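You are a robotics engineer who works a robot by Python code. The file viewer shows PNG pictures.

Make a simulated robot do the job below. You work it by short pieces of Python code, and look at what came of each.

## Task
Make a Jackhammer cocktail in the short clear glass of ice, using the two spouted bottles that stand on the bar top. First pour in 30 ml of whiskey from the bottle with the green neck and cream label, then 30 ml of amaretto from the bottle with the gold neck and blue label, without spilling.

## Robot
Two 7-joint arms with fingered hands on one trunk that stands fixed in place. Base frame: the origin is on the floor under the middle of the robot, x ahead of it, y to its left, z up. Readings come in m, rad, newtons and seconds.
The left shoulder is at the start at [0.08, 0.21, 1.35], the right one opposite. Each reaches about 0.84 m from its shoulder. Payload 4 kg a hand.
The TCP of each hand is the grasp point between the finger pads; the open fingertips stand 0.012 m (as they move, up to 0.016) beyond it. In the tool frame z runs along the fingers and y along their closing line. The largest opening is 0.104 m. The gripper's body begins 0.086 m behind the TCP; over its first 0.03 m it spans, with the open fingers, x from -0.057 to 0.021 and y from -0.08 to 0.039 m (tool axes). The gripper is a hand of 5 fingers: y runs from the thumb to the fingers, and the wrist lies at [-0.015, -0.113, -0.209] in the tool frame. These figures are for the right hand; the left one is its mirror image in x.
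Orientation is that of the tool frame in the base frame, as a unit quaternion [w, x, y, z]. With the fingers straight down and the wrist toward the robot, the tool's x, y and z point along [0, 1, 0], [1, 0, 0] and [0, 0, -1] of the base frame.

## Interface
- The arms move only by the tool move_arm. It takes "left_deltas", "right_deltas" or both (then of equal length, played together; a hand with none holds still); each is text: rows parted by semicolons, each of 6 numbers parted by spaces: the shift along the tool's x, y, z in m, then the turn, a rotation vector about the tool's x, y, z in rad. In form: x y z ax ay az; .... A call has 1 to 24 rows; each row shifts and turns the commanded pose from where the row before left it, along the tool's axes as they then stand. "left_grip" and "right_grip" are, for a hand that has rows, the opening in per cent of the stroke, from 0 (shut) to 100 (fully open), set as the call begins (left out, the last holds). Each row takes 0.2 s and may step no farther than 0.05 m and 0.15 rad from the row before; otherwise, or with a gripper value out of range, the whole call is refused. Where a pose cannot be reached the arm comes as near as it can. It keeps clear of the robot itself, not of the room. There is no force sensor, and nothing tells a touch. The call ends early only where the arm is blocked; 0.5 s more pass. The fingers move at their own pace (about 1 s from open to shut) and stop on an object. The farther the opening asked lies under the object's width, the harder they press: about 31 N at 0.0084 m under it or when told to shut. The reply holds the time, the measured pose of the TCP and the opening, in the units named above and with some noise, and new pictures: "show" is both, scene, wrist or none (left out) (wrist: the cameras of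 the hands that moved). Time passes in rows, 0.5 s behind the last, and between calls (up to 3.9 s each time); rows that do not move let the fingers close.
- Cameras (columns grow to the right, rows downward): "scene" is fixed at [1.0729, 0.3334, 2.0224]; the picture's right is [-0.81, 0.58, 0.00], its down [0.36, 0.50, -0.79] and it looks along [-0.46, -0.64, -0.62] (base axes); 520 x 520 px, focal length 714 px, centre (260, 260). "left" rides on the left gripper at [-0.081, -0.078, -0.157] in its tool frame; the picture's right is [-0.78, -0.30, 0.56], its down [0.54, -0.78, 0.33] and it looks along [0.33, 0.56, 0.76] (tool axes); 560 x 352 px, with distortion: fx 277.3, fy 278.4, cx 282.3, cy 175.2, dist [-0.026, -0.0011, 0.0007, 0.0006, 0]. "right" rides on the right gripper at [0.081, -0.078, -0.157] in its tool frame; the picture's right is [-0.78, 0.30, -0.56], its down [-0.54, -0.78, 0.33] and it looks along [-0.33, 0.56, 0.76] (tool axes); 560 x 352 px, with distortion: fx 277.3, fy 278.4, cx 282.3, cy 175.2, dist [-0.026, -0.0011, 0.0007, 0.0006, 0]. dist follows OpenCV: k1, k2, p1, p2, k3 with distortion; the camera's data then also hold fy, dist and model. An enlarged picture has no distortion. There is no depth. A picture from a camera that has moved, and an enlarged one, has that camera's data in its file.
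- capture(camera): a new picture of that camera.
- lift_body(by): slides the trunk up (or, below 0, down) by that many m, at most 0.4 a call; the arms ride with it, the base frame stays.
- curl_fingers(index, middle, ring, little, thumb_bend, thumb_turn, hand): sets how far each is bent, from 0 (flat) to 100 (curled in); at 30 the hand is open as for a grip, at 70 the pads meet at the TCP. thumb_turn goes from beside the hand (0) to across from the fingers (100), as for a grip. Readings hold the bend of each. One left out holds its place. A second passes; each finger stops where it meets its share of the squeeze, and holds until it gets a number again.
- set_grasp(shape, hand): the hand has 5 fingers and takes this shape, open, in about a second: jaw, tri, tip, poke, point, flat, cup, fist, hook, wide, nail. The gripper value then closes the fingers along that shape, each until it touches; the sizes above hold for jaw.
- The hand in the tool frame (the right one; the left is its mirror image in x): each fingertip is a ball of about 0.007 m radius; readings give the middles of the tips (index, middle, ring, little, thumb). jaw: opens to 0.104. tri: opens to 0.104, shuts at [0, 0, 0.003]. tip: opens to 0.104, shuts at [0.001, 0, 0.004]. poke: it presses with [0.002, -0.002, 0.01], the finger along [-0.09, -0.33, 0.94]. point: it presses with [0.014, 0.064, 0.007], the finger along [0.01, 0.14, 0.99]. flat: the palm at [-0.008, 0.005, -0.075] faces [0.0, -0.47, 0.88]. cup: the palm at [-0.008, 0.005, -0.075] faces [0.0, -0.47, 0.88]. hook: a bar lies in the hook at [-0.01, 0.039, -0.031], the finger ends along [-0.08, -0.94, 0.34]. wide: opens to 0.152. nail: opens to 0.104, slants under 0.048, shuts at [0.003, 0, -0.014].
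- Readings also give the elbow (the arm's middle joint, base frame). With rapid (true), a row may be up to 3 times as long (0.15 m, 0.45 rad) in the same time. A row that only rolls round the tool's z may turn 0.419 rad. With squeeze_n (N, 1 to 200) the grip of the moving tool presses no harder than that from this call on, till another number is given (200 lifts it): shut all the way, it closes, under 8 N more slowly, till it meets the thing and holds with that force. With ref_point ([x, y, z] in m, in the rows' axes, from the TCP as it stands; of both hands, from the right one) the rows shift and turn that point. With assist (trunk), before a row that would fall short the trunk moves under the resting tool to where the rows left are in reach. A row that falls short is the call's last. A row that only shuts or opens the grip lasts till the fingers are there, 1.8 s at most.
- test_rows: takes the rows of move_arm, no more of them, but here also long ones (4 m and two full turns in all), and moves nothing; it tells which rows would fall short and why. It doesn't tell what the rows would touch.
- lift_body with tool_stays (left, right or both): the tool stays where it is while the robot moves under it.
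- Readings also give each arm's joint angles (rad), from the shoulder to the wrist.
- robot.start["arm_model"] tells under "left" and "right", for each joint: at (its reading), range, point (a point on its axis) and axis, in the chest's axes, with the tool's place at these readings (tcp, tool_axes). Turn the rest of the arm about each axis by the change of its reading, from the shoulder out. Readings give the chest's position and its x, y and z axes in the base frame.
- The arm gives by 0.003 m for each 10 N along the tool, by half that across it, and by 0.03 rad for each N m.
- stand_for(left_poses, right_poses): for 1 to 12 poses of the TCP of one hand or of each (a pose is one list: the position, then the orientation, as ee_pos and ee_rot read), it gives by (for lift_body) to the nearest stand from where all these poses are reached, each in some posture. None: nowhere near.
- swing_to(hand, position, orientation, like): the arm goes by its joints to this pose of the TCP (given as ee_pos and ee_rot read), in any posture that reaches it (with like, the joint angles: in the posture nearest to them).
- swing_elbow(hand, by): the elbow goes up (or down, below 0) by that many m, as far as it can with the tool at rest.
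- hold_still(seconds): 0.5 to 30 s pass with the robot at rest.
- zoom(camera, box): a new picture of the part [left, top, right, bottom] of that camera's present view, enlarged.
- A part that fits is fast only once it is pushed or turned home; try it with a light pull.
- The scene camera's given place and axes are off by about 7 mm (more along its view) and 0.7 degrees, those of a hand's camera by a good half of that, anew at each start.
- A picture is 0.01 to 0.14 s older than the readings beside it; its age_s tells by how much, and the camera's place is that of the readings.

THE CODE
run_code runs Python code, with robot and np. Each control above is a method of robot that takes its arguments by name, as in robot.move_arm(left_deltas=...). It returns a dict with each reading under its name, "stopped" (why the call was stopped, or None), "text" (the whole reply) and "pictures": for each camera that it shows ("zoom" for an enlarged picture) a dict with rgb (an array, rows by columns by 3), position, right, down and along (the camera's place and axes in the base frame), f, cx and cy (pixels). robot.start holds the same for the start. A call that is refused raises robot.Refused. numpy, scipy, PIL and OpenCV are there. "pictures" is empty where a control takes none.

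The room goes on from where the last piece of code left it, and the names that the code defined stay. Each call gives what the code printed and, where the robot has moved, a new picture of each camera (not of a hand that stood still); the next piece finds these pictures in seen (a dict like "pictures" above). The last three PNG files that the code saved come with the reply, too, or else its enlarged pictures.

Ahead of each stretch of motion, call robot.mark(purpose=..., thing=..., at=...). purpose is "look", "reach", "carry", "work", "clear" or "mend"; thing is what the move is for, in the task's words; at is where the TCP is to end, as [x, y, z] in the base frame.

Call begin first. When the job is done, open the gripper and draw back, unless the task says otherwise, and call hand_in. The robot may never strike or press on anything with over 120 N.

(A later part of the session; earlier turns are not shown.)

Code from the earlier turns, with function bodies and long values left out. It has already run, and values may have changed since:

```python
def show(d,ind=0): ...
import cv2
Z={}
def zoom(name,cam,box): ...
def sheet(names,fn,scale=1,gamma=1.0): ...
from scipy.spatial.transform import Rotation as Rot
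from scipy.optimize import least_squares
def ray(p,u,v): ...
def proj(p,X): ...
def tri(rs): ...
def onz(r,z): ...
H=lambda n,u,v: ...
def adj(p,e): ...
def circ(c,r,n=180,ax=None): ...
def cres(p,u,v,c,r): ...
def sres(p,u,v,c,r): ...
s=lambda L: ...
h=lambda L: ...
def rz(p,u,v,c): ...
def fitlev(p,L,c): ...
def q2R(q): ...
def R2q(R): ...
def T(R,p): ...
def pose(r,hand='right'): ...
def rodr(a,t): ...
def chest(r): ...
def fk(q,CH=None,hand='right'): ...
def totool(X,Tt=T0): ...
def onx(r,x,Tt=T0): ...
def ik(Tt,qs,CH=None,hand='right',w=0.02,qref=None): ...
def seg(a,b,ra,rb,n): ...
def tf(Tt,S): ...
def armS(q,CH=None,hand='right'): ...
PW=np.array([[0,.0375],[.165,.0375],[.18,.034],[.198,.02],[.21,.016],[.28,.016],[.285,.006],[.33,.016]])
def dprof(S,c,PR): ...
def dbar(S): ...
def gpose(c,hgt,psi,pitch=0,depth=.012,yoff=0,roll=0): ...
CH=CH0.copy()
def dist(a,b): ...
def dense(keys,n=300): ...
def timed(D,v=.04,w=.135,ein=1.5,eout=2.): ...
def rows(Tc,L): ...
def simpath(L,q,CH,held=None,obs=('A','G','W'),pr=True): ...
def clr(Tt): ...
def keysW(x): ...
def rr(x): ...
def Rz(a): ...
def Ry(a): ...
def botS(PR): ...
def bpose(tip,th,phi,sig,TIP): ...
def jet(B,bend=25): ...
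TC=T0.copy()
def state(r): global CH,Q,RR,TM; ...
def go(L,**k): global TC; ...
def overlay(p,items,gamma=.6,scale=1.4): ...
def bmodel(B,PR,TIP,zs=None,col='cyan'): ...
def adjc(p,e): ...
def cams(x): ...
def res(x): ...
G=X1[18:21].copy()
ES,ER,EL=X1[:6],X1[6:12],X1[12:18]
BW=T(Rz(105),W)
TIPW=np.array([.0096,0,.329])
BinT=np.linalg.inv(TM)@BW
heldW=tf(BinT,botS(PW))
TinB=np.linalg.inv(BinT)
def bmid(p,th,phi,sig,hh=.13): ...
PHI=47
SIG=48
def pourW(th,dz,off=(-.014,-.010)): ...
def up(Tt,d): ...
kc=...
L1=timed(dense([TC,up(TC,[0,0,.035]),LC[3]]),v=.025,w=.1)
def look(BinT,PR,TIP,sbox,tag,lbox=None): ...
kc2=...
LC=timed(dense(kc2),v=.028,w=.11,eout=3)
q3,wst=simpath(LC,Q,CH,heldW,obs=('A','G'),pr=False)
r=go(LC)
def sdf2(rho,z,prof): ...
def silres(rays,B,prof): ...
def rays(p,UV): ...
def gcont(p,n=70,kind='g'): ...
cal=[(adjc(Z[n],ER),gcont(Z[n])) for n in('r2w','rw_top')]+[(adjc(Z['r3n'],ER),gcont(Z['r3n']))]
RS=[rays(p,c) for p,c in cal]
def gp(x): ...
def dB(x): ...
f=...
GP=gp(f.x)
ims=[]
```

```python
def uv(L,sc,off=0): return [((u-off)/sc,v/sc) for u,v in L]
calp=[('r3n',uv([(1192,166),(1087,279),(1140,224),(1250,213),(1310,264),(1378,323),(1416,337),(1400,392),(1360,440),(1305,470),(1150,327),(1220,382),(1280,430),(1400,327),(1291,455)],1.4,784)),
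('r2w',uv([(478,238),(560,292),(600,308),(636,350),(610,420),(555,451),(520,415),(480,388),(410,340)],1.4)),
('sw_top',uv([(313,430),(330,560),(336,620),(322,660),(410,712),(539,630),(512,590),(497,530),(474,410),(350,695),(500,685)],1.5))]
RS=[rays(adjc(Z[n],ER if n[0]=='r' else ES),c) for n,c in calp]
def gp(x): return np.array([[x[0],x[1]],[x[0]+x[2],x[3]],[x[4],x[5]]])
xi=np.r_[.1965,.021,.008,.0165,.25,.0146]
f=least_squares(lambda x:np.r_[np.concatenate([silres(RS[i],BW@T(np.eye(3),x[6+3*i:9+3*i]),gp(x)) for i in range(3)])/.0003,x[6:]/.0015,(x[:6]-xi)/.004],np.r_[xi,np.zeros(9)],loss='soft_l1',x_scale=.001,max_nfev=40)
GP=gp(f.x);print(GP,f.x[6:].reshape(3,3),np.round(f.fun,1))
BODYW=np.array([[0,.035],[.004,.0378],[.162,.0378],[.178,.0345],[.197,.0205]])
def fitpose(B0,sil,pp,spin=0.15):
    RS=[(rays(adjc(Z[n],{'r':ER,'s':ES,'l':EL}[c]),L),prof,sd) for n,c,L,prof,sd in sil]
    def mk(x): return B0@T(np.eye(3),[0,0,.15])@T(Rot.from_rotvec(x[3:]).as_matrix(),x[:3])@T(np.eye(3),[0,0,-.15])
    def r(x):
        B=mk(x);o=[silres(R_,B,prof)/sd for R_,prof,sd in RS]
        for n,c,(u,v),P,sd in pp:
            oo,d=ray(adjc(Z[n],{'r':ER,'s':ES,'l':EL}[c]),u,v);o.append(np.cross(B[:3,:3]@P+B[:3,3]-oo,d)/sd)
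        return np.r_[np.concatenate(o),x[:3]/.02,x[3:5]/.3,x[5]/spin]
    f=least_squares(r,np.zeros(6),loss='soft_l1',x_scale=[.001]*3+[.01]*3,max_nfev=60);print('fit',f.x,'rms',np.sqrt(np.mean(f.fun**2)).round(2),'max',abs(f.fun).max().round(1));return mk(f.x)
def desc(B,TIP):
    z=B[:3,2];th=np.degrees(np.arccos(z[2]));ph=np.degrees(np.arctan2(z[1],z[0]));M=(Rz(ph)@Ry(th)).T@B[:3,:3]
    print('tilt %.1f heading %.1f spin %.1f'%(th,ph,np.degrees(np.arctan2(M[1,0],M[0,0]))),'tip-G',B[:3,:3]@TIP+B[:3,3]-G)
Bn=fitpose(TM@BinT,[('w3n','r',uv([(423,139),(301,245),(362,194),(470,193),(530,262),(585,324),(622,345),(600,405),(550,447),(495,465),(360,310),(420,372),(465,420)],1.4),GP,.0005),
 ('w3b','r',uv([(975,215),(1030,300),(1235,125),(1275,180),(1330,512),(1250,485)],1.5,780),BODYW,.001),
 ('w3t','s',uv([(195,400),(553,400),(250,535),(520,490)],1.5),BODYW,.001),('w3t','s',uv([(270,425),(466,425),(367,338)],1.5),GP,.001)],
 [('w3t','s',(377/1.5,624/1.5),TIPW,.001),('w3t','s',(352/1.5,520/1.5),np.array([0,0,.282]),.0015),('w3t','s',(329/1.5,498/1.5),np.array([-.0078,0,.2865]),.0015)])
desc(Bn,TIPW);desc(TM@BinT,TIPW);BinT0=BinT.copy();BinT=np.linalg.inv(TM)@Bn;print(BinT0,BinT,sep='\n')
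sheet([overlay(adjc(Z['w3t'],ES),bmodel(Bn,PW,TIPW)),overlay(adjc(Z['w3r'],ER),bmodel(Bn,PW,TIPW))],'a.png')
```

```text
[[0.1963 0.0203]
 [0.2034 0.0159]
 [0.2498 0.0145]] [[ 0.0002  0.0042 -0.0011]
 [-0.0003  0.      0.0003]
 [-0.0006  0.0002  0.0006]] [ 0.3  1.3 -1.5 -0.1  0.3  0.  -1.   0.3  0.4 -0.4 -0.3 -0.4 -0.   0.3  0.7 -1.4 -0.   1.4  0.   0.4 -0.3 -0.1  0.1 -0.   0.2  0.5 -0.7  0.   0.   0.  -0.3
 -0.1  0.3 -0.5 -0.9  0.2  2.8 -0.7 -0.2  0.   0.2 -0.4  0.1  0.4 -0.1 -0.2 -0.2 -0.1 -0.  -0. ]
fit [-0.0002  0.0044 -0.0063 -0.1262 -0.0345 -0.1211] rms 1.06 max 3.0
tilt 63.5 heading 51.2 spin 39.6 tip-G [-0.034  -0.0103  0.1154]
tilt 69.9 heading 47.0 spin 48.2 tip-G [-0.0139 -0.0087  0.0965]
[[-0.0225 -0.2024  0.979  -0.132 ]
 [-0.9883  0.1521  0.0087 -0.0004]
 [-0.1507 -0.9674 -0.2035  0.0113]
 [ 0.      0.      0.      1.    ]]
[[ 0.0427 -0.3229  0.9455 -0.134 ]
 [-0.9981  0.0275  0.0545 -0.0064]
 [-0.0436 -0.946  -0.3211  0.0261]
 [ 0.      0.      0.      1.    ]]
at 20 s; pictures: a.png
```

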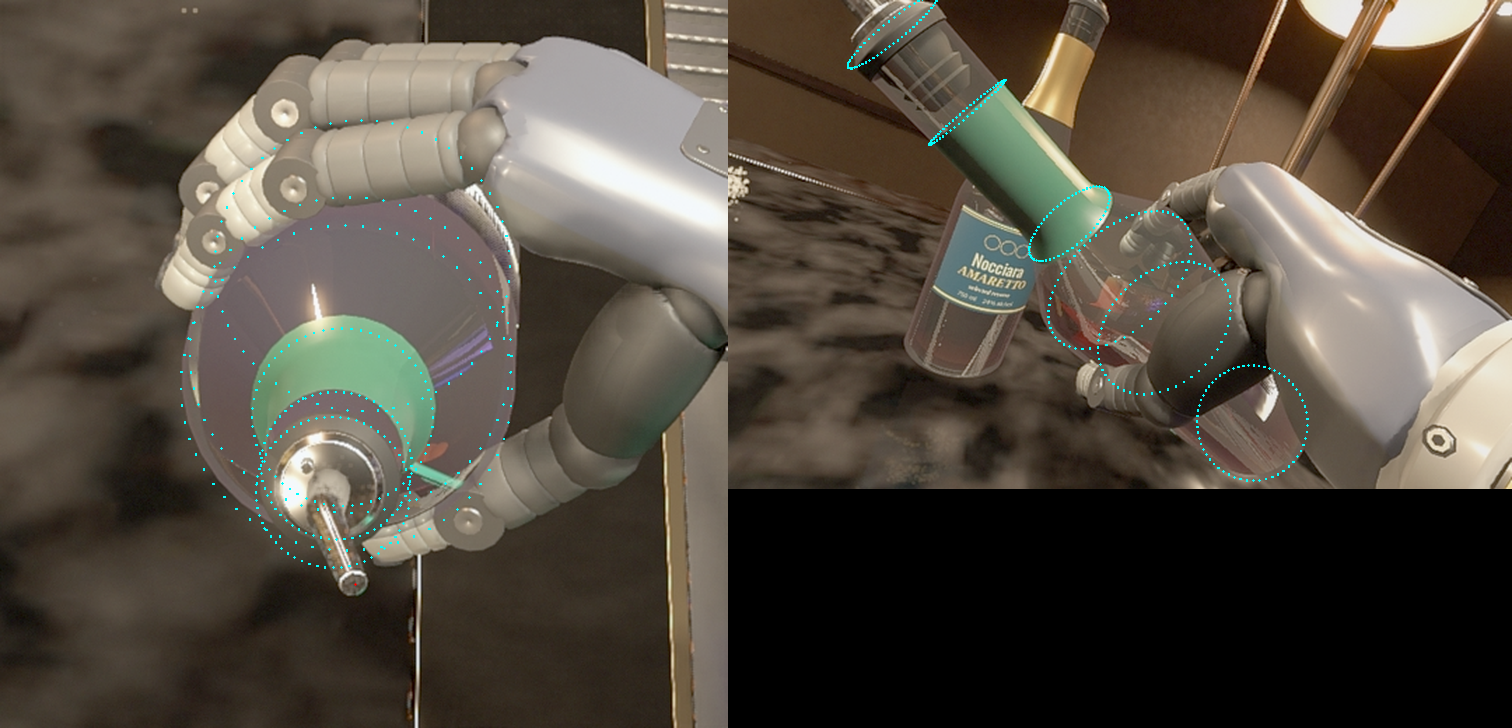

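```python
r=robot.hold_still(seconds=1.5);state(r)
zoom('w4n','right',[60,0,300,200]);zoom('w4t','scene',[240,210,330,300]);zoom('w4l','right',[205,150,345,275])
def shift(a,b,box):
    l,t,r_,b_=box;A_=cv2.cvtColor(a,cv2.COLOR_RGB2GRAY).astype(np.float32);B_=cv2.cvtColor(b,cv2.COLOR_RGB2GRAY).astype(np.float32)
    m=cv2.matchTemplate(B_,A_[t:b_,l:r_],cv2.TM_CCOEFF_NORMED);_,mx,_,loc=cv2.minMaxLoc(m);return loc[0]-l,loc[1]-t,round(mx,3)
print('collar',shift(Z['w3n']['rgb'],Z['w4n']['rgb'],(105,15,270,180)),'tip',shift(Z['w3t']['rgb'],Z['w4t']['rgb'],(200,320,280,430)))
sheet(['w4n','w4l'],'a.png',1.5,.55)
def cloud(PI,n=400000,seed=0):
    g=np.random.default_rng(seed);R=PI[:,1].max();X=g.uniform([-R,-R,PI[0,0]],[R,R,PI[-1,0]],(n,3));m=np.hypot(X[:,0],X[:,1])<np.interp(X[:,2],PI[:,0],PI[:,1])
    return X[m],4*R*R*(PI[-1,0]-PI[0,0])/n*1e6
PIW=np.array([[.006,.0349],[.162,.0349],[.178,.0318],[.197,.0175],[.204,.013],[.272,.0115]])
XW,dV=cloud(PIW);VW=(XW[:,2]<.1364).sum()*dV;print('capacity',len(XW)*dV,'fill',VW)
def level(X,dV,V,R):
    hh=X@R[2];k=int(V/dV);lv=np.partition(hh,k)[k];return lv,X[hh<lv].mean(0)
for th in(63.5,70,75,80,85,90,95,100,105,110,120):
    R=Ry(th)@Rz(40);lv,c=level(XW,dV,VW,R);print(th,'head over tip %.3f, over mouth %.3f'%(lv-R[2]@TIPW,lv-R[2]@[0,0,.275]),'liquid com',c[2].round(3))
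```

```text
t 21.4 stopped None pos [ 0.4407 -0.5168  1.1963] off cmd (tool) [ 0.0014  0.0005 -0.0009] [-0.     0.001 -0.001] w 0.0543
  q [ 1.737  1.316 -1.892  2.124 -0.339 -1.335  1.894] elbow [0.0126, -0.4967, 1.2798] chest [0.0042, -0.0028, 1.3486] bend [47.0, 45.0, 44.0, 47.0, 55.0, 100.0]
w4n (350, 560, 3) {'position': array([ 0.3908, -0.3403,  1.2594]), 'right': array([-0.8291, -0.3718,  0.4175]), 'down': array([-0.4464, -0.0091, -0.8948]), 'along': array([ 0.3365, -0.9282, -0.1583]), 'f': np.float64(472.1), 'cx': np.float64(460.4), 'cy': np.float64(307.3), 'age_s': np.float64(0.03)}
w4t (520, 520, 3) {'position': array([1.0729, 0.3334, 2.0224]), 'right': array([-0.8138,  0.5812,  0.    ]), 'down': array([ 0.3575,  0.5005, -0.7885]), 'along': array([-0.4583, -0.6416, -0.6151]), 'f': np.float64(4127.3), 'cx': np.float64(115.6), 'cy': np.float64(288.9), 'age_s': np.float64(0.065)}
w4l (350, 560, 3) {'position': array([ 0.3908, -0.3403,  1.2594]), 'right': array([-0.8291, -0.3718,  0.4175]), 'down': array([-0.4464, -0.0091, -0.8948]), 'along': array([ 0.3365, -0.9282, -0.1583]), 'f': np.float64(776.0), 'cx': np.float64(300.6), 'cy': np.float64(70.5), 'age_s': np.float64(0.03)}
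collar (-5, 6, 0.949) tip (2, 9, 0.919)
capacity 725.8265558782001 fill 497.74037114480006
63.5 head over tip -0.078, over mouth -0.061 liquid com 0.075
70 head over tip -0.057, over mouth -0.045 liquid com 0.078
75 head over tip -0.039, over mouth -0.032 liquid com 0.081
80 head over tip -0.020, over mouth -0.018 liquid com 0.086
85 head over tip -0.002, over mouth -0.005 liquid com 0.095
90 head over tip 0.017, over mouth 0.009 liquid com 0.106
95 head over tip 0.037, over mouth 0.025 liquid com 0.113
100 head over tip 0.057, over mouth 0.040 liquid com 0.119
105 head over tip 0.077, over mouth 0.056 liquid com 0.123
110 head over tip 0.098, over mouth 0.072 liquid com 0.127
120 head over tip 0.138, over mouth 0.104 liquid com 0.131
at 21 s; pictures: scene, a.png
```

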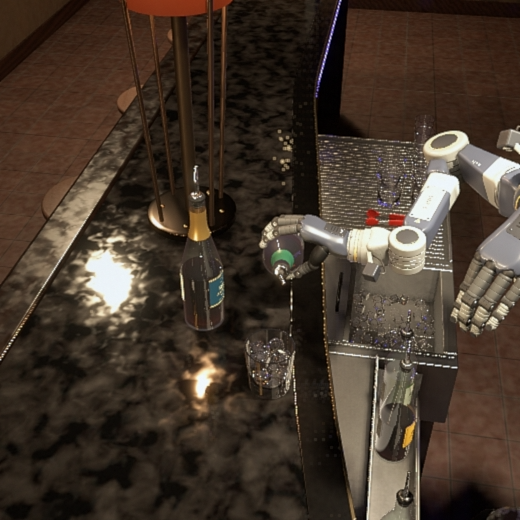

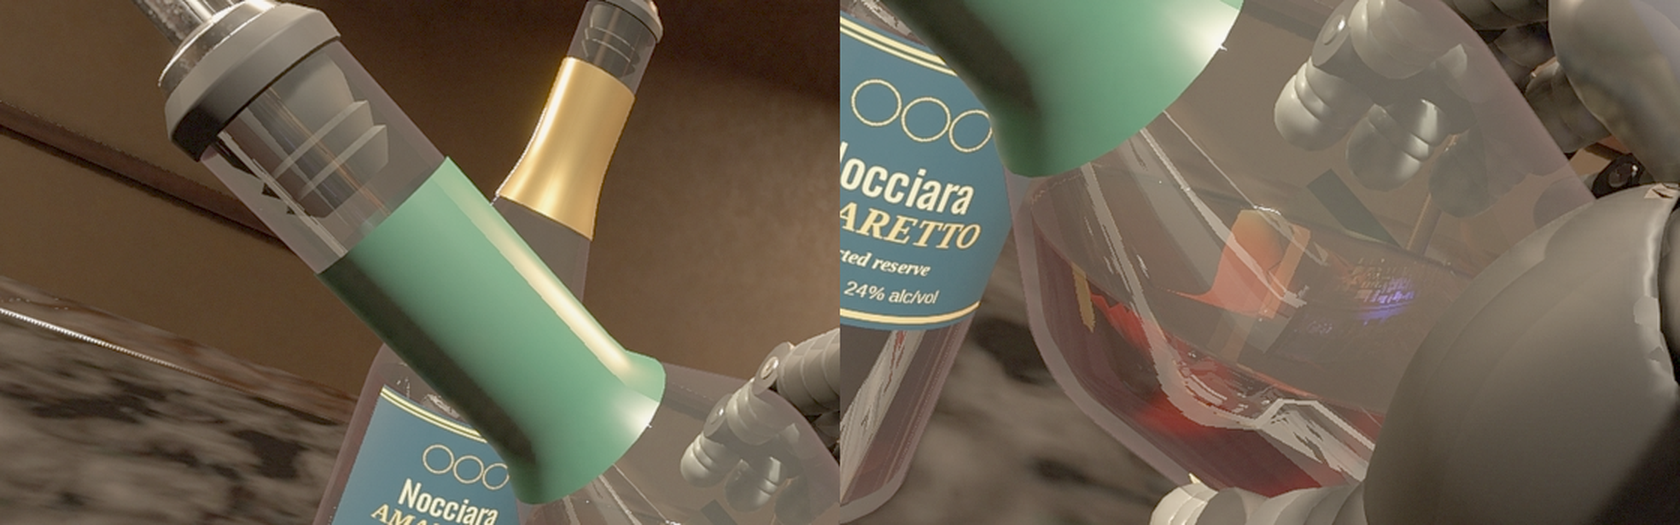

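```python
import time
TinB=np.linalg.inv(BinT);heldW=tf(BinT,botS(PW));PHI=48;SIG=36
def pourW(th,dz,off=(-.007,-.014)): return bpose(G+[off[0],off[1],dz],th,PHI,SIG,TIPW)@TinB
RDY=pourW(77,.058)
L=timed(dense([TC,RDY]),v=.02,w=.06)
q3,wst=simpath(L+[pourW(85,.04),pourW(92,.03),pourW(100,.028),pourW(108,.028)],Q,CH,heldW,obs=('A','G'));print(len(L),wst)
assert min(wst.values())>.02
robot.mark(purpose='work',thing='pour 30 ml of whiskey into the glass',at=[float(v) for v in pourW(100,.028)[:3,3]])
t0=time.time();r=go(L,show='both');t1=time.time();r2=robot.hold_still(seconds=.5);t2=time.time();state(r2);print(t1-t0,t2-t1)
look(BinT,PW,TIPW,[190,190,410,410],'w5',[400,0,560,130])
zoom('w5n','right',[60,0,300,200]);zoom('w5t','scene',[230,245,320,335]);zoom('w5b','right',[200,120,440,352])
sheet(['w5t','w5n'],'c.png',1.5,.6)
```

```text
0 [ 0.441 -0.519  1.194] err 0.000 0.00 bbar 38 [ 1.72  1.31 -1.9   2.1  -0.35 -1.34  1.89] [ 0.02 -0.5   1.28]
1 [ 0.442 -0.521  1.191] err 0.000 0.00 bbar 41 [ 1.69  1.31 -1.92  2.08 -0.39 -1.38  1.87] [ 0.03 -0.5   1.28]
2 [ 0.444 -0.523  1.189] err 0.000 0.00 hA 58 bar 56 bbar 44 [ 1.66  1.3  -1.94  2.05 -0.42 -1.42  1.85] [ 0.04 -0.5   1.28]
3 [ 0.446 -0.525  1.186] err 0.000 0.00 hA 55 bG 54 bar 52 bbar 47 [ 1.63  1.3  -1.96  2.03 -0.45 -1.46  1.83] [ 0.05 -0.5   1.28]
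4 [ 0.448 -0.527  1.183] err 0.000 0.00 hA 53 bG 47 bar 49 bbar 50 [ 1.6   1.3  -1.98  2.01 -0.47 -1.49  1.81] [ 0.05 -0.5   1.27]
5 [ 0.448 -0.527  1.183] err 0.000 0.00 hA 52 bA 59 bG 44 bar 48 bbar 50 [ 1.59  1.3  -1.98  2.   -0.48 -1.49  1.81] [ 0.06 -0.5   1.27]
6 [ 0.445 -0.531  1.191] err 0.000 0.00 hA 53 bG 37 bar 56 [ 1.58  1.35 -2.    2.   -0.48 -1.52  1.72] [ 0.06 -0.5   1.29]
7 [ 0.444 -0.532  1.205] err 0.000 0.00 hA 55 bG 29 [ 1.56  1.4  -2.01  2.02 -0.46 -1.54  1.62] [ 0.07 -0.51  1.31]
8 [ 0.446 -0.53   1.23 ] err 0.000 0.00 hA 57 bG 30 [ 1.52  1.48 -1.98  2.04 -0.4  -1.56  1.5 ] [ 0.08 -0.51  1.33]
9 [ 0.45  -0.525  1.256] err 0.000 0.00 bG 32 [ 1.49  1.57 -1.96  2.06 -0.34 -1.58  1.37] [ 0.09 -0.51  1.35]
6 {'hA': np.float64(0.053), 'aA': np.float64(0.27), 'bA': np.float64(0.06), 'hG': np.float64(0.086), 'aG': np.float64(0.181), 'bG': np.float64(0.03), 'bar': np.float64(0.049), 'bbar': np.float64(0.038)}
t 23.1 stopped None pos [ 0.4485 -0.5271  1.1843] off cmd (tool) [ 0.0004  0.0013 -0.001 ] [0.001 0.002 0.003] w 0.0543
  q [ 1.597  1.29  -1.981  2.012 -0.487 -1.508  1.801] elbow [0.0535, -0.4976, 1.2738] chest [0.0036, -0.0029, 1.3495] bend [47.0, 45.0, 44.0, 47.0, 55.0, 100.0]
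t 23.6 stopped None pos [ 0.4485 -0.5275  1.1843] off cmd (tool) [ 0.0002  0.0015 -0.0008] [-0.001 -0.     0.001] w 0.0543
  q [ 1.597  1.29  -1.984  2.011 -0.49  -1.508  1.801] elbow [0.0535, -0.4976, 1.2738] chest [0.0037, -0.003, 1.3495] bend [47.0, 45.0, 44.0, 47.0, 55.0, 100.0]
2.7610466480255127 0.6100184917449951
w5r (350, 560, 3) {'position': array([ 0.4177, -0.3377,  1.2099]), 'right': array([-0.7983, -0.2014,  0.5676]), 'down': array([-0.5452, -0.1586, -0.8231]), 'along': array([ 0.2558, -0.9666,  0.0168]), 'f': np.float64(264.3), 'cx': np.float64(283.1), 'cy': np.float64(174.6), 'age_s': np.float64(0.032)}
w5s (520, 520, 3) {'position': array([1.0729, 0.3334, 2.0224]), 'right': array([-0.8138,  0.5812,  0.    ]), 'down': array([ 0.3575,  0.5005, -0.7885]), 'along': array([-0.4583, -0.6416, -0.6151]), 'f': np.float64(1688.4), 'cx': np.float64(165.5), 'cy': np.float64(165.5), 'age_s': np.float64(0.1)}
w5l (350, 560, 3) {'position': array([ 0.3458, -0.1524,  1.5604]), 'right': array([-0.2959, -0.7763, -0.5566]), 'down': array([-0.7793,  0.5331, -0.3292]), 'along': array([ 0.5523,  0.3364, -0.7627]), 'f': np.float64(708.0), 'cx': np.float64(-200.2), 'cy': np.float64(465.6), 'age_s': np.float64(0.047)}
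w5n (350, 560, 3) {'position': array([ 0.4177, -0.3377,  1.2099]), 'right': array([-0.7983, -0.2014,  0.5676]), 'down': array([-0.5452, -0.1586, -0.8231]), 'along': array([ 0.2558, -0.9666,  0.0168]), 'f': np.float64(472.1), 'cx': np.float64(460.4), 'cy': np.float64(307.3), 'age_s': np.float64(0.032)}
w5t (520, 520, 3) {'position': array([1.0729, 0.3334, 2.0224]), 'right': array([-0.8138,  0.5812,  0.    ]), 'down': array([ 0.3575,  0.5005, -0.7885]), 'along': array([-0.4583, -0.6416, -0.6151]), 'f': np.float64(4127.3), 'cx': np.float64(173.3), 'cy': np.float64(86.7), 'age_s': np.float64(0.1)}
w5b (350, 560, 3) {'position': array([ 0.4177, -0.3377,  1.2099]), 'right': array([-0.7983, -0.2014,  0.5676]), 'down': array([-0.5452, -0.1586, -0.8231]), 'along': array([ 0.2558, -0.9666,  0.0168]), 'f': np.float64(413.3), 'cx': np.float64(222.4), 'cy': np.float64(82.7), 'age_s': np.float64(0.032)}
at 24 s; pictures: scene, right, a.png, b.png, c.png
```

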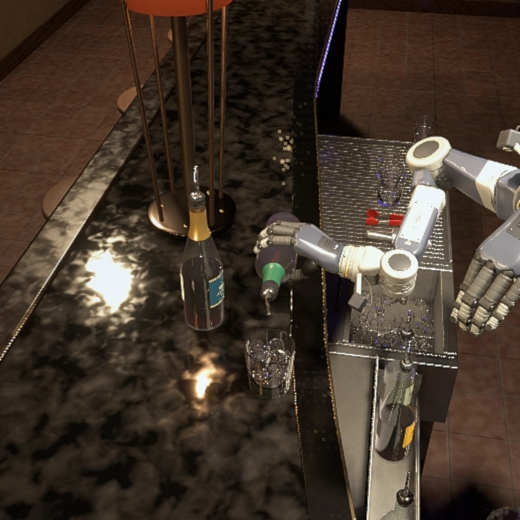

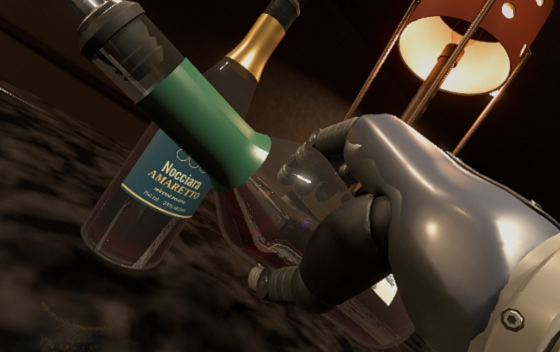

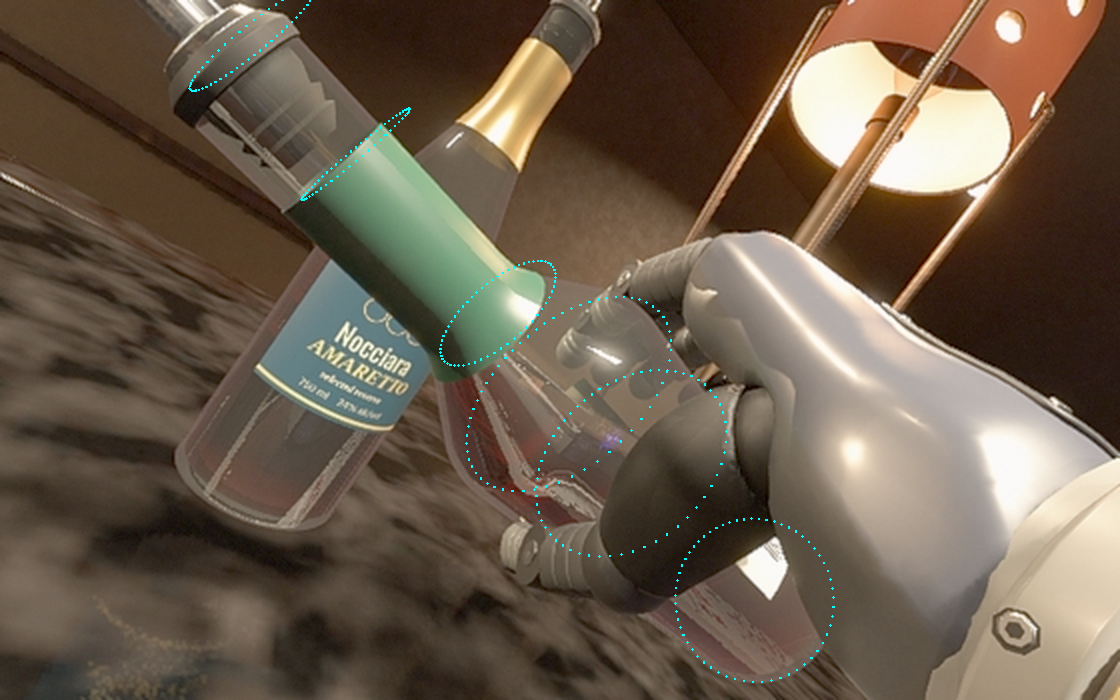

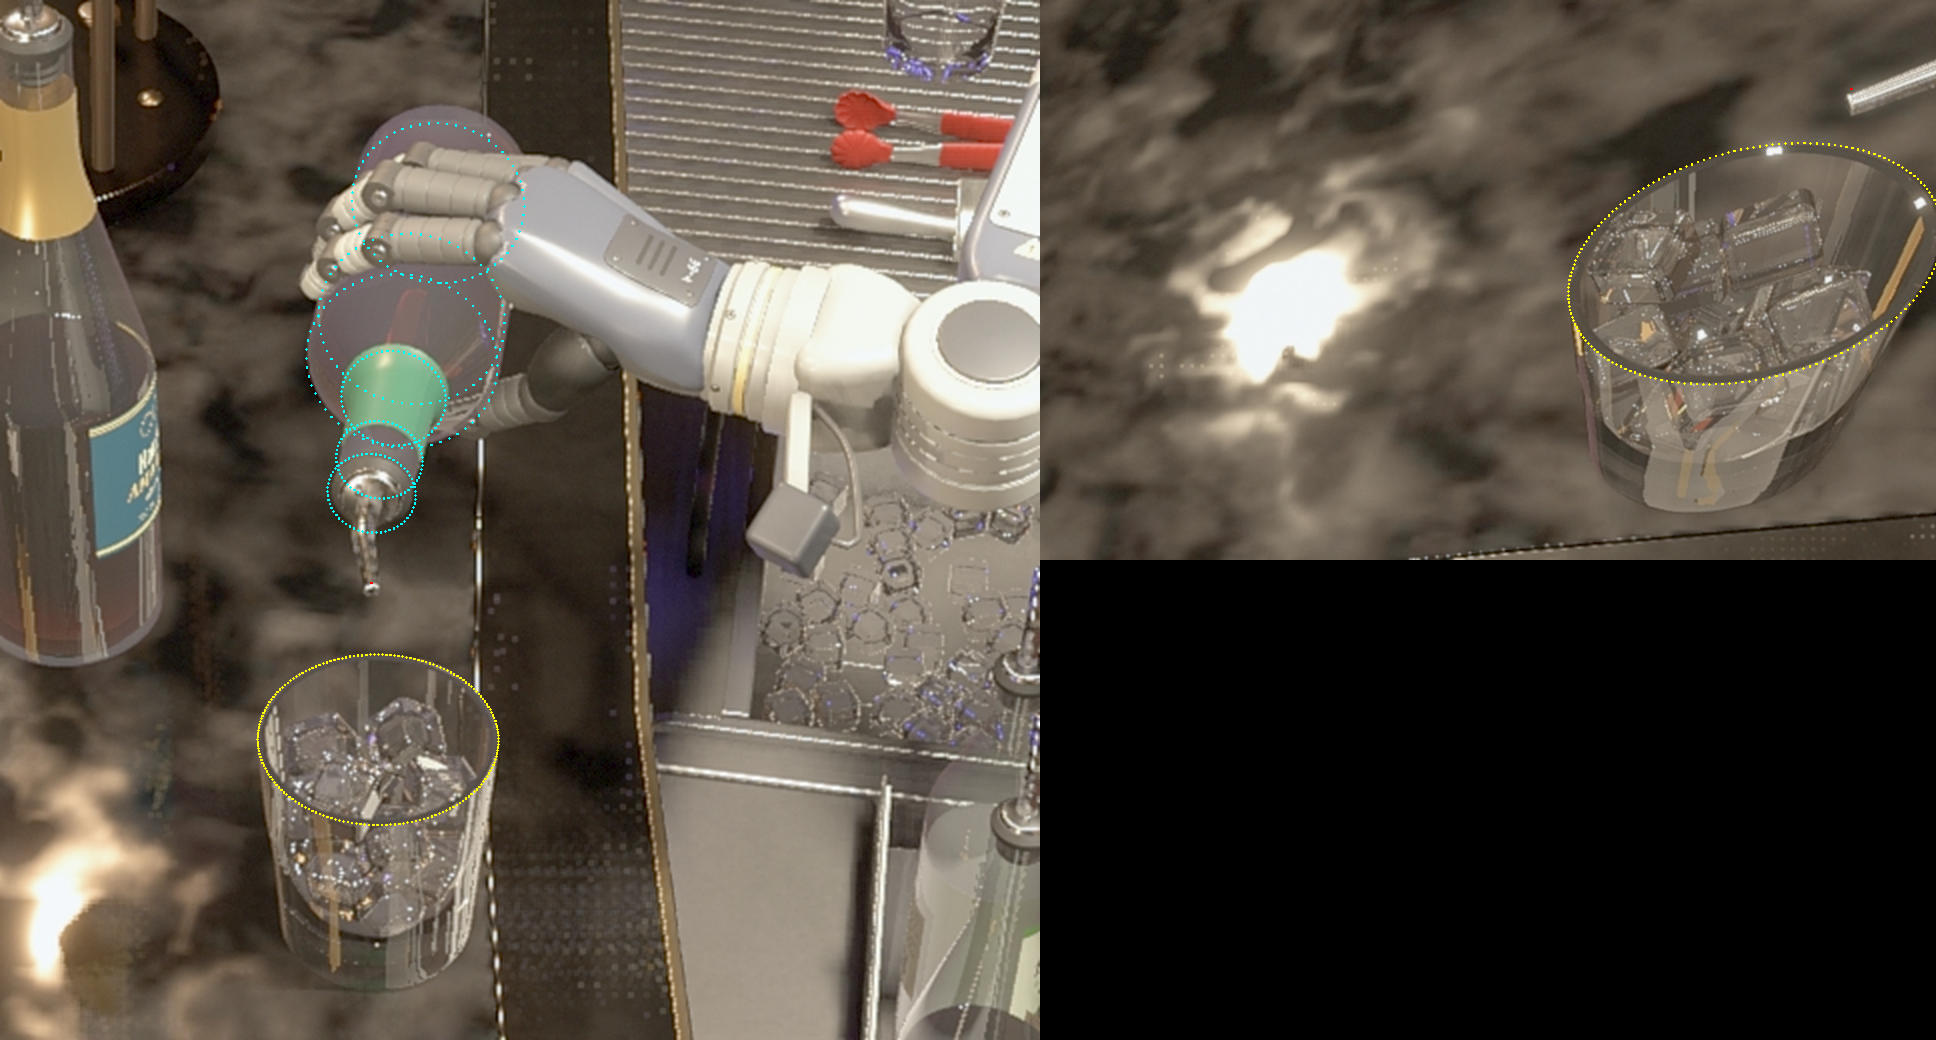

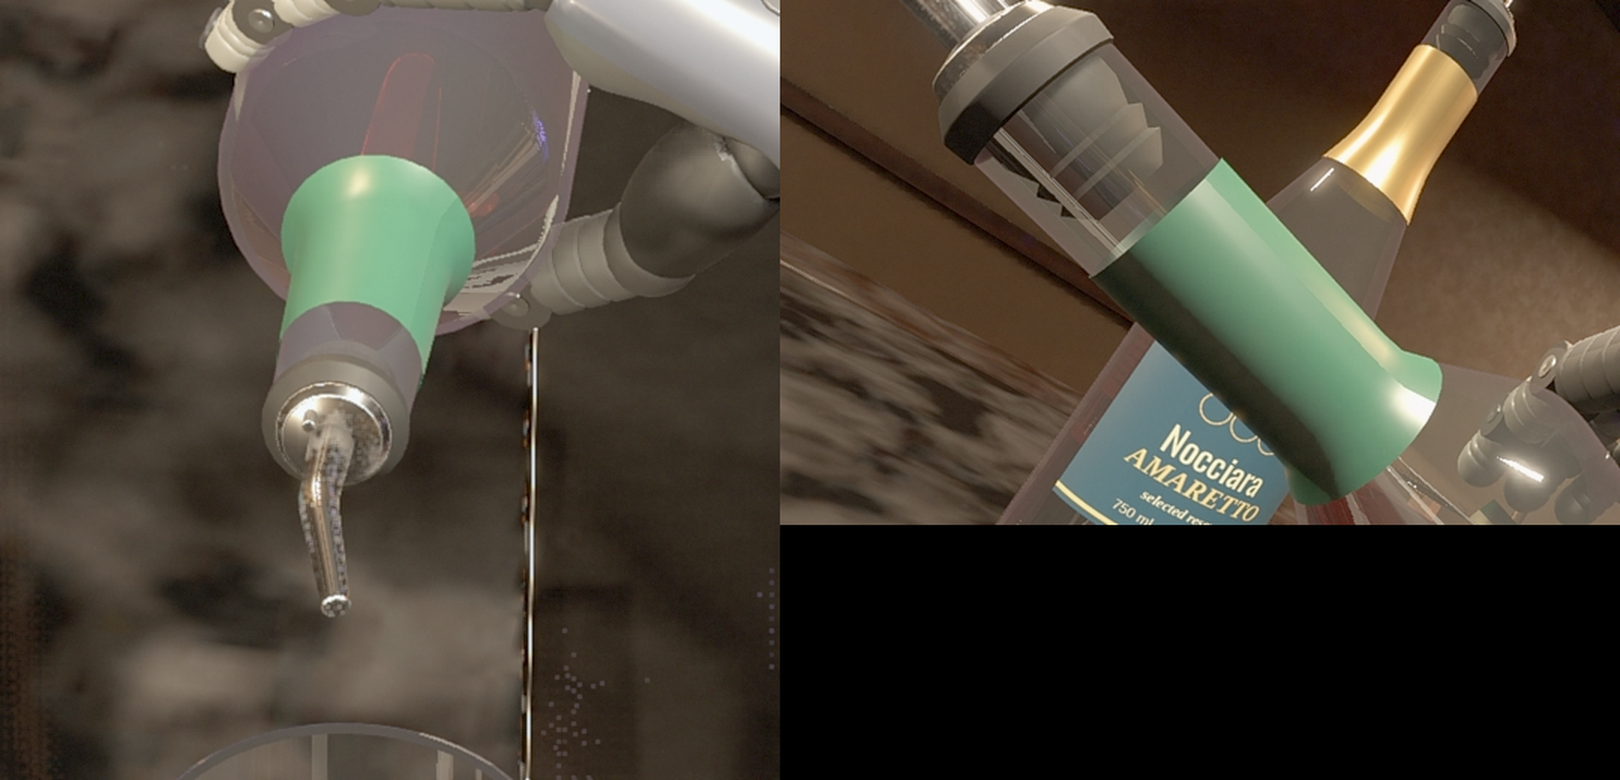

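```python
X,e=tri([ray(adjc(Z['w5t'],ES),336/1.5,605/1.5),ray(adjc(Z['w5l'],EL),810/1.6,104/1.6)]);print('tip-G',X-G,e)
Bn=fitpose(TM@BinT,[('w5n','r',uv([(1221,157),(1091,275),(1158,217),(1280,224),(1340,290),(1400,350),(1441,375),(1420,438),(1370,482),(1315,504),(1150,337),(1220,405),(1278,458)],1.5,780),GP,.0005),
 ('w5t','s',uv([(219,170),(587,100),(260,280),(530,290)],1.5),BODYW,.001),('w5t','s',uv([(281,235),(476,240),(378,155),(283,320),(430,360)],1.5),GP,.001),
 ('w5s','s',uv([(440,105),(522,170),(365,150)],2),BODYW,.001)],
 [('w5t','s',(336/1.5,605/1.5),TIPW,.001),('w5l','l',(810/1.6,104/1.6),TIPW,.0015),('w5t','s',(309/1.5,424/1.5),np.array([-.0078,0,.2865]),.0015)])
desc(Bn,TIPW);BinT=np.linalg.inv(TM)@Bn;print(BinT)
zoom('g0s','scene',[225,318,315,408]);zoom('g0l','left',[470,40,560,125]);zoom('w5lv','right',[205,150,345,275])
sheet([overlay(adjc(Z['w5t'],ES),bmodel(Bn,PW,TIPW)),overlay(adjc(Z['w5r'],ER),bmodel(Bn,PW,TIPW))],'a.png')
sheet(['w5lv','g0l'],'b.png',1.6,.55)
```

```text
tip-G [-0.0076 -0.0141  0.0556] [0.0003 0.0003]
fit [ 0.0018 -0.0008  0.0004  0.031   0.0338  0.0604] rms 2.0 max 5.7
tilt 79.6 heading 47.8 spin 39.4 tip-G [-0.0054 -0.0124  0.0502]
[[-0.0081 -0.2945  0.9556 -0.1348]
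 [-0.9959  0.0889  0.019  -0.0029]
 [-0.0906 -0.9515 -0.294   0.0225]
 [ 0.      0.      0.      1.    ]]
g0s (520, 520, 3) {'position': array([1.0729, 0.3334, 2.0224]), 'right': array([-0.8138,  0.5812,  0.    ]), 'down': array([ 0.3575,  0.5005, -0.7885]), 'along': array([-0.4583, -0.6416, -0.6151]), 'f': np.float64(4127.3), 'cx': np.float64(202.2), 'cy': np.float64(-335.1), 'age_s': np.float64(0.1)}
g0l (350, 560, 3) {'position': array([ 0.3458, -0.1524,  1.5604]), 'right': array([-0.2959, -0.7763, -0.5566]), 'down': array([-0.7793,  0.5331, -0.3292]), 'along': array([ 0.5523,  0.3364, -0.7627]), 'f': np.float64(1087.9), 'cx': np.float64(-607.9), 'cy': np.float64(548.9), 'age_s': np.float64(0.047)}
w5lv (350, 560, 3) {'position': array([ 0.4177, -0.3377,  1.2099]), 'right': array([-0.7983, -0.2014,  0.5676]), 'down': array([-0.5452, -0.1586, -0.8231]), 'along': array([ 0.2558, -0.9666,  0.0168]), 'f': np.float64(776.0), 'cx': np.float64(300.6), 'cy': np.float64(70.5), 'age_s': np.float64(0.032)}
at 24 s; pictures: a.png, b.png
```

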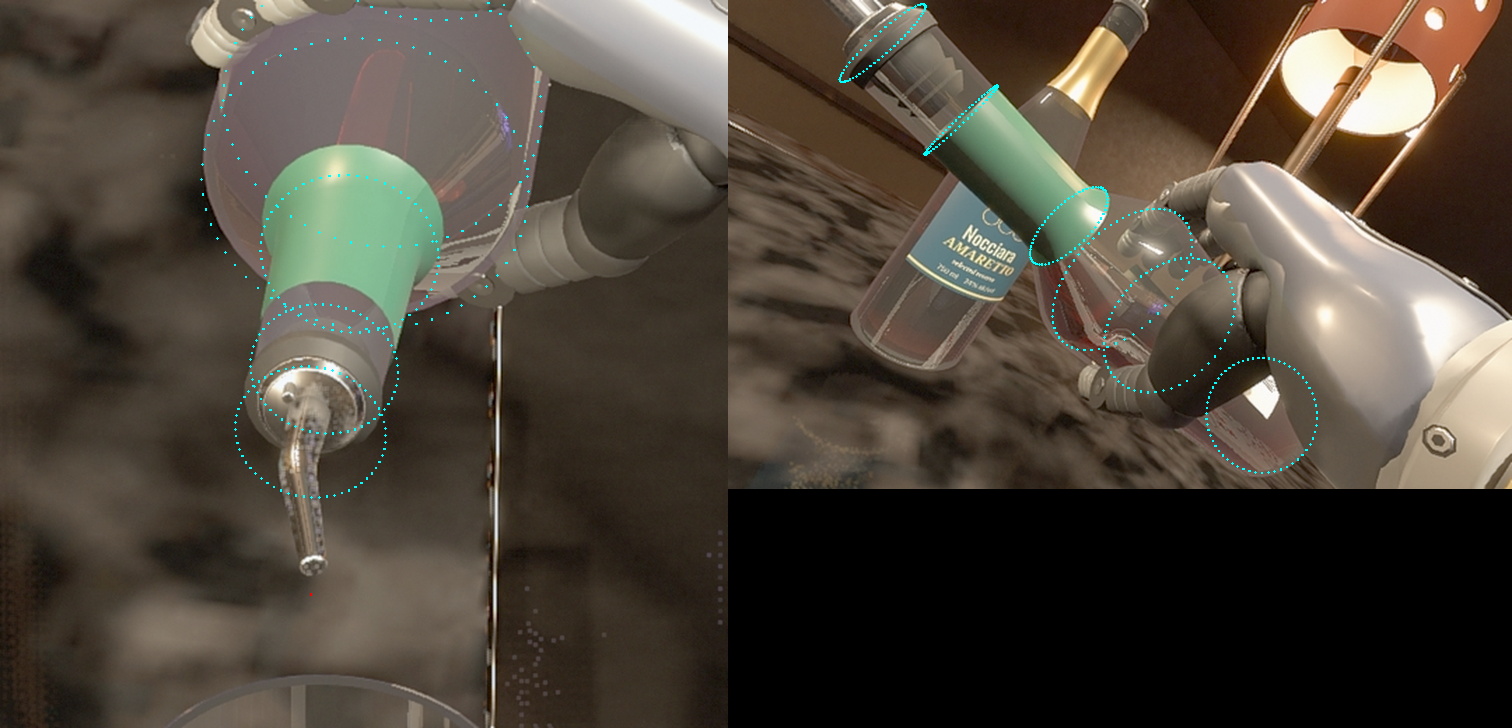

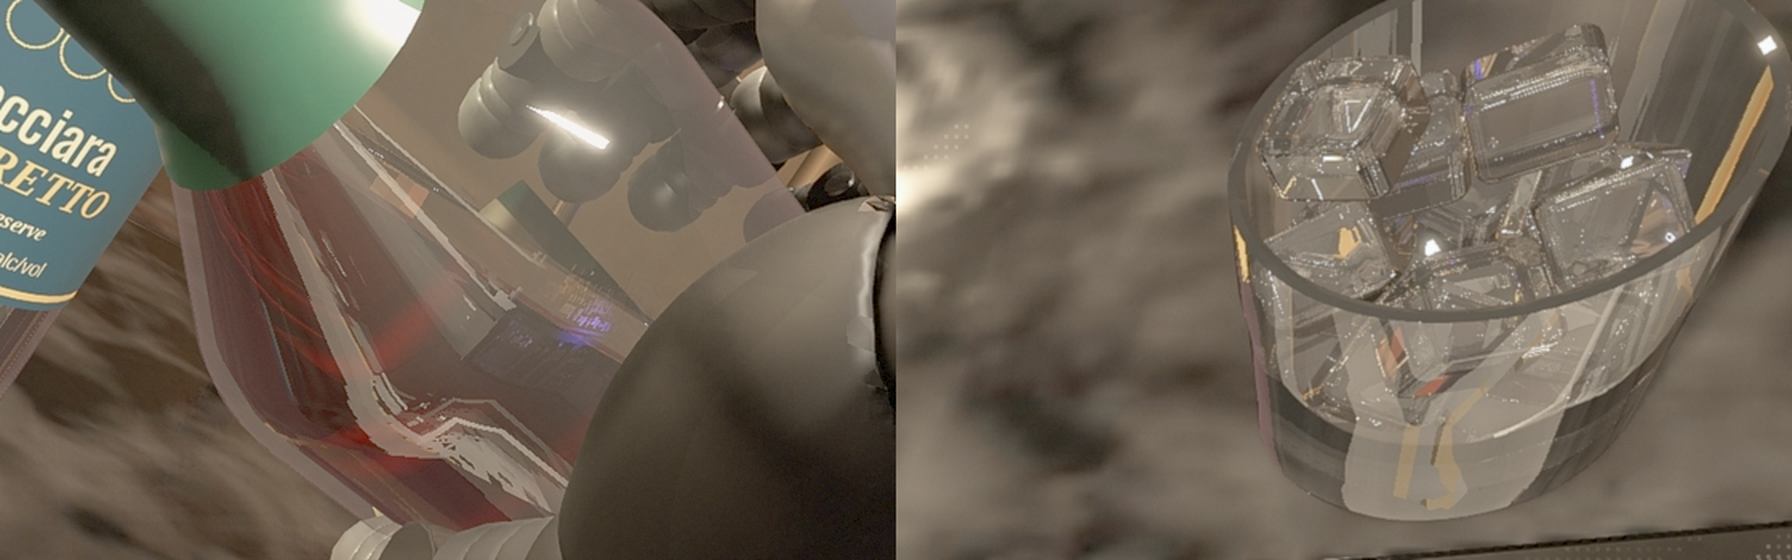

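```python
Bc=TC@BinT;Bc[:3,3]+=X-(Bc[:3,:3]@TIPW+Bc[:3,3]);desc(Bc,TIPW)
BinTc=np.linalg.inv(TC)@Bc;TinB=np.linalg.inv(BinTc);PHI=47.8;SIG=39.3
RDY=TC.copy()
IN=[pourW(86,.042),pourW(92.5,.033),pourW(98,.031)];OUT=[pourW(90,.036),pourW(82,.048),RDY]
print([np.round(dist(a,b),3) for a,b in zip([TC]+IN+OUT,IN+OUT)])
print(robot.test_rows(right_deltas=rows(TC,IN+OUT))['text'])
ra=robot.move_arm(right_deltas=rows(TC,IN),show='both')
rb=robot.move_arm(right_deltas=rows(IN[-1],OUT))
TC=IN[-1];state(ra);desc(TM@BinT,TIPW);TC=RDY.copy();state(rb)
def crop(p,box,k=6,g=.6):
    l,t,r_,b=box;return cv2.resize((255*(p['rgb'][t:b,l:r_]/255.)**g).astype(np.uint8),None,fx=k,fy=k,interpolation=cv2.INTER_CUBIC)
sheet([crop(ra['pictures']['scene'],(215,270,325,410),5),crop(ra['pictures']['right'],(0,0,560,352),2)],'a.png')
zoom('g1s','scene',[225,318,315,408]);zoom('g1l','left',[470,40,560,125]);zoom('w6lv','right',[205,150,345,275]);zoom('w6n','right',[60,0,300,200])
sheet(['g0s','g1s'],'b.png',1.6,.6);sheet(['w6lv','g1l'],'c.png',1.6,.55)
```

```text
tilt 79.6 heading 47.8 spin 39.5 tip-G [-0.0076 -0.0141  0.0556]
[array([0.008, 0.111]), array([0.013, 0.113]), array([0.016, 0.096]), array([0.022, 0.14 ]), array([0.015, 0.14 ]), array([0.001, 0.042])]
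every row is in reach
right fingertips at the last pose, as now bent (base frame): [[0.467, -0.543, 1.212], [0.453, -0.554, 1.213], [0.439, -0.562, 1.218], [0.419, -0.561, 1.223], [0.436, -0.511, 1.151]]
t 24.6 stopped None pos [ 0.4443 -0.5296  1.2211] off cmd (tool) [-0.0012  0.0002 -0.0022] [-0.004 -0.003 -0.005] w 0.0542
  q [ 1.545  1.435 -1.991  2.044 -0.443 -1.564  1.555] elbow [0.0701, -0.5081, 1.3196] chest [0.0038, -0.0033, 1.3525] bend [47.0, 45.0, 44.0, 47.0, 55.0, 100.0]
tilt 98.4 heading 47.8 spin 39.2 tip-G [-0.0085 -0.0129  0.0238]
t 26.2 stopped None pos [ 0.4472 -0.527   1.1833] off cmd (tool) [-0.0006 -0.     -0.0011] [-0.002  0.003  0.003] w 0.0543
  q [ 1.6    1.293 -1.984  2.014 -0.487 -1.506  1.805] elbow [0.0539, -0.5007, 1.2754] chest [0.0034, -0.0027, 1.349] bend [47.0, 46.0, 44.0, 47.0, 55.0, 99.0]
g1s (520, 520, 3) {'position': array([1.0729, 0.3334, 2.0224]), 'right': array([-0.8138,  0.5812,  0.    ]), 'down': array([ 0.3575,  0.5005, -0.7885]), 'along': array([-0.4583, -0.6416, -0.6151]), 'f': np.float64(4127.3), 'cx': np.float64(202.2), 'cy': np.float64(-335.1), 'age_s': np.float64(0.11)}
g1l (350, 560, 3) {'position': array([ 0.3459, -0.1523,  1.5604]), 'right': array([-0.296 , -0.7763, -0.5566]), 'down': array([-0.7793,  0.5332, -0.3292]), 'along': array([ 0.5523,  0.3363, -0.7628]), 'f': np.float64(1087.9), 'cx': np.float64(-607.9), 'cy': np.float64(548.9), 'age_s': np.float64(0.045)}
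w6lv (350, 560, 3) {'position': array([ 0.4158, -0.3383,  1.2105]), 'right': array([-0.797 , -0.2018,  0.5693]), 'down': array([-0.5472, -0.1579, -0.822 ]), 'along': array([ 0.2558, -0.9666,  0.0154]), 'f': np.float64(776.0), 'cx': np.float64(300.6), 'cy': np.float64(70.5), 'age_s': np.float64(0.032)}
w6n (350, 560, 3) {'position': array([ 0.4158, -0.3383,  1.2105]), 'right': array([-0.7969, -0.2019,  0.5693]), 'down': array([-0.5472, -0.1579, -0.822 ]), 'along': array([ 0.2559, -0.9666,  0.0154]), 'f': np.float64(472.1), 'cx': np.float64(460.4), 'cy': np.float64(307.3), 'age_s': np.float64(0.024)}
at 29 s; pictures: scene, a.png, b.png, c.png
```

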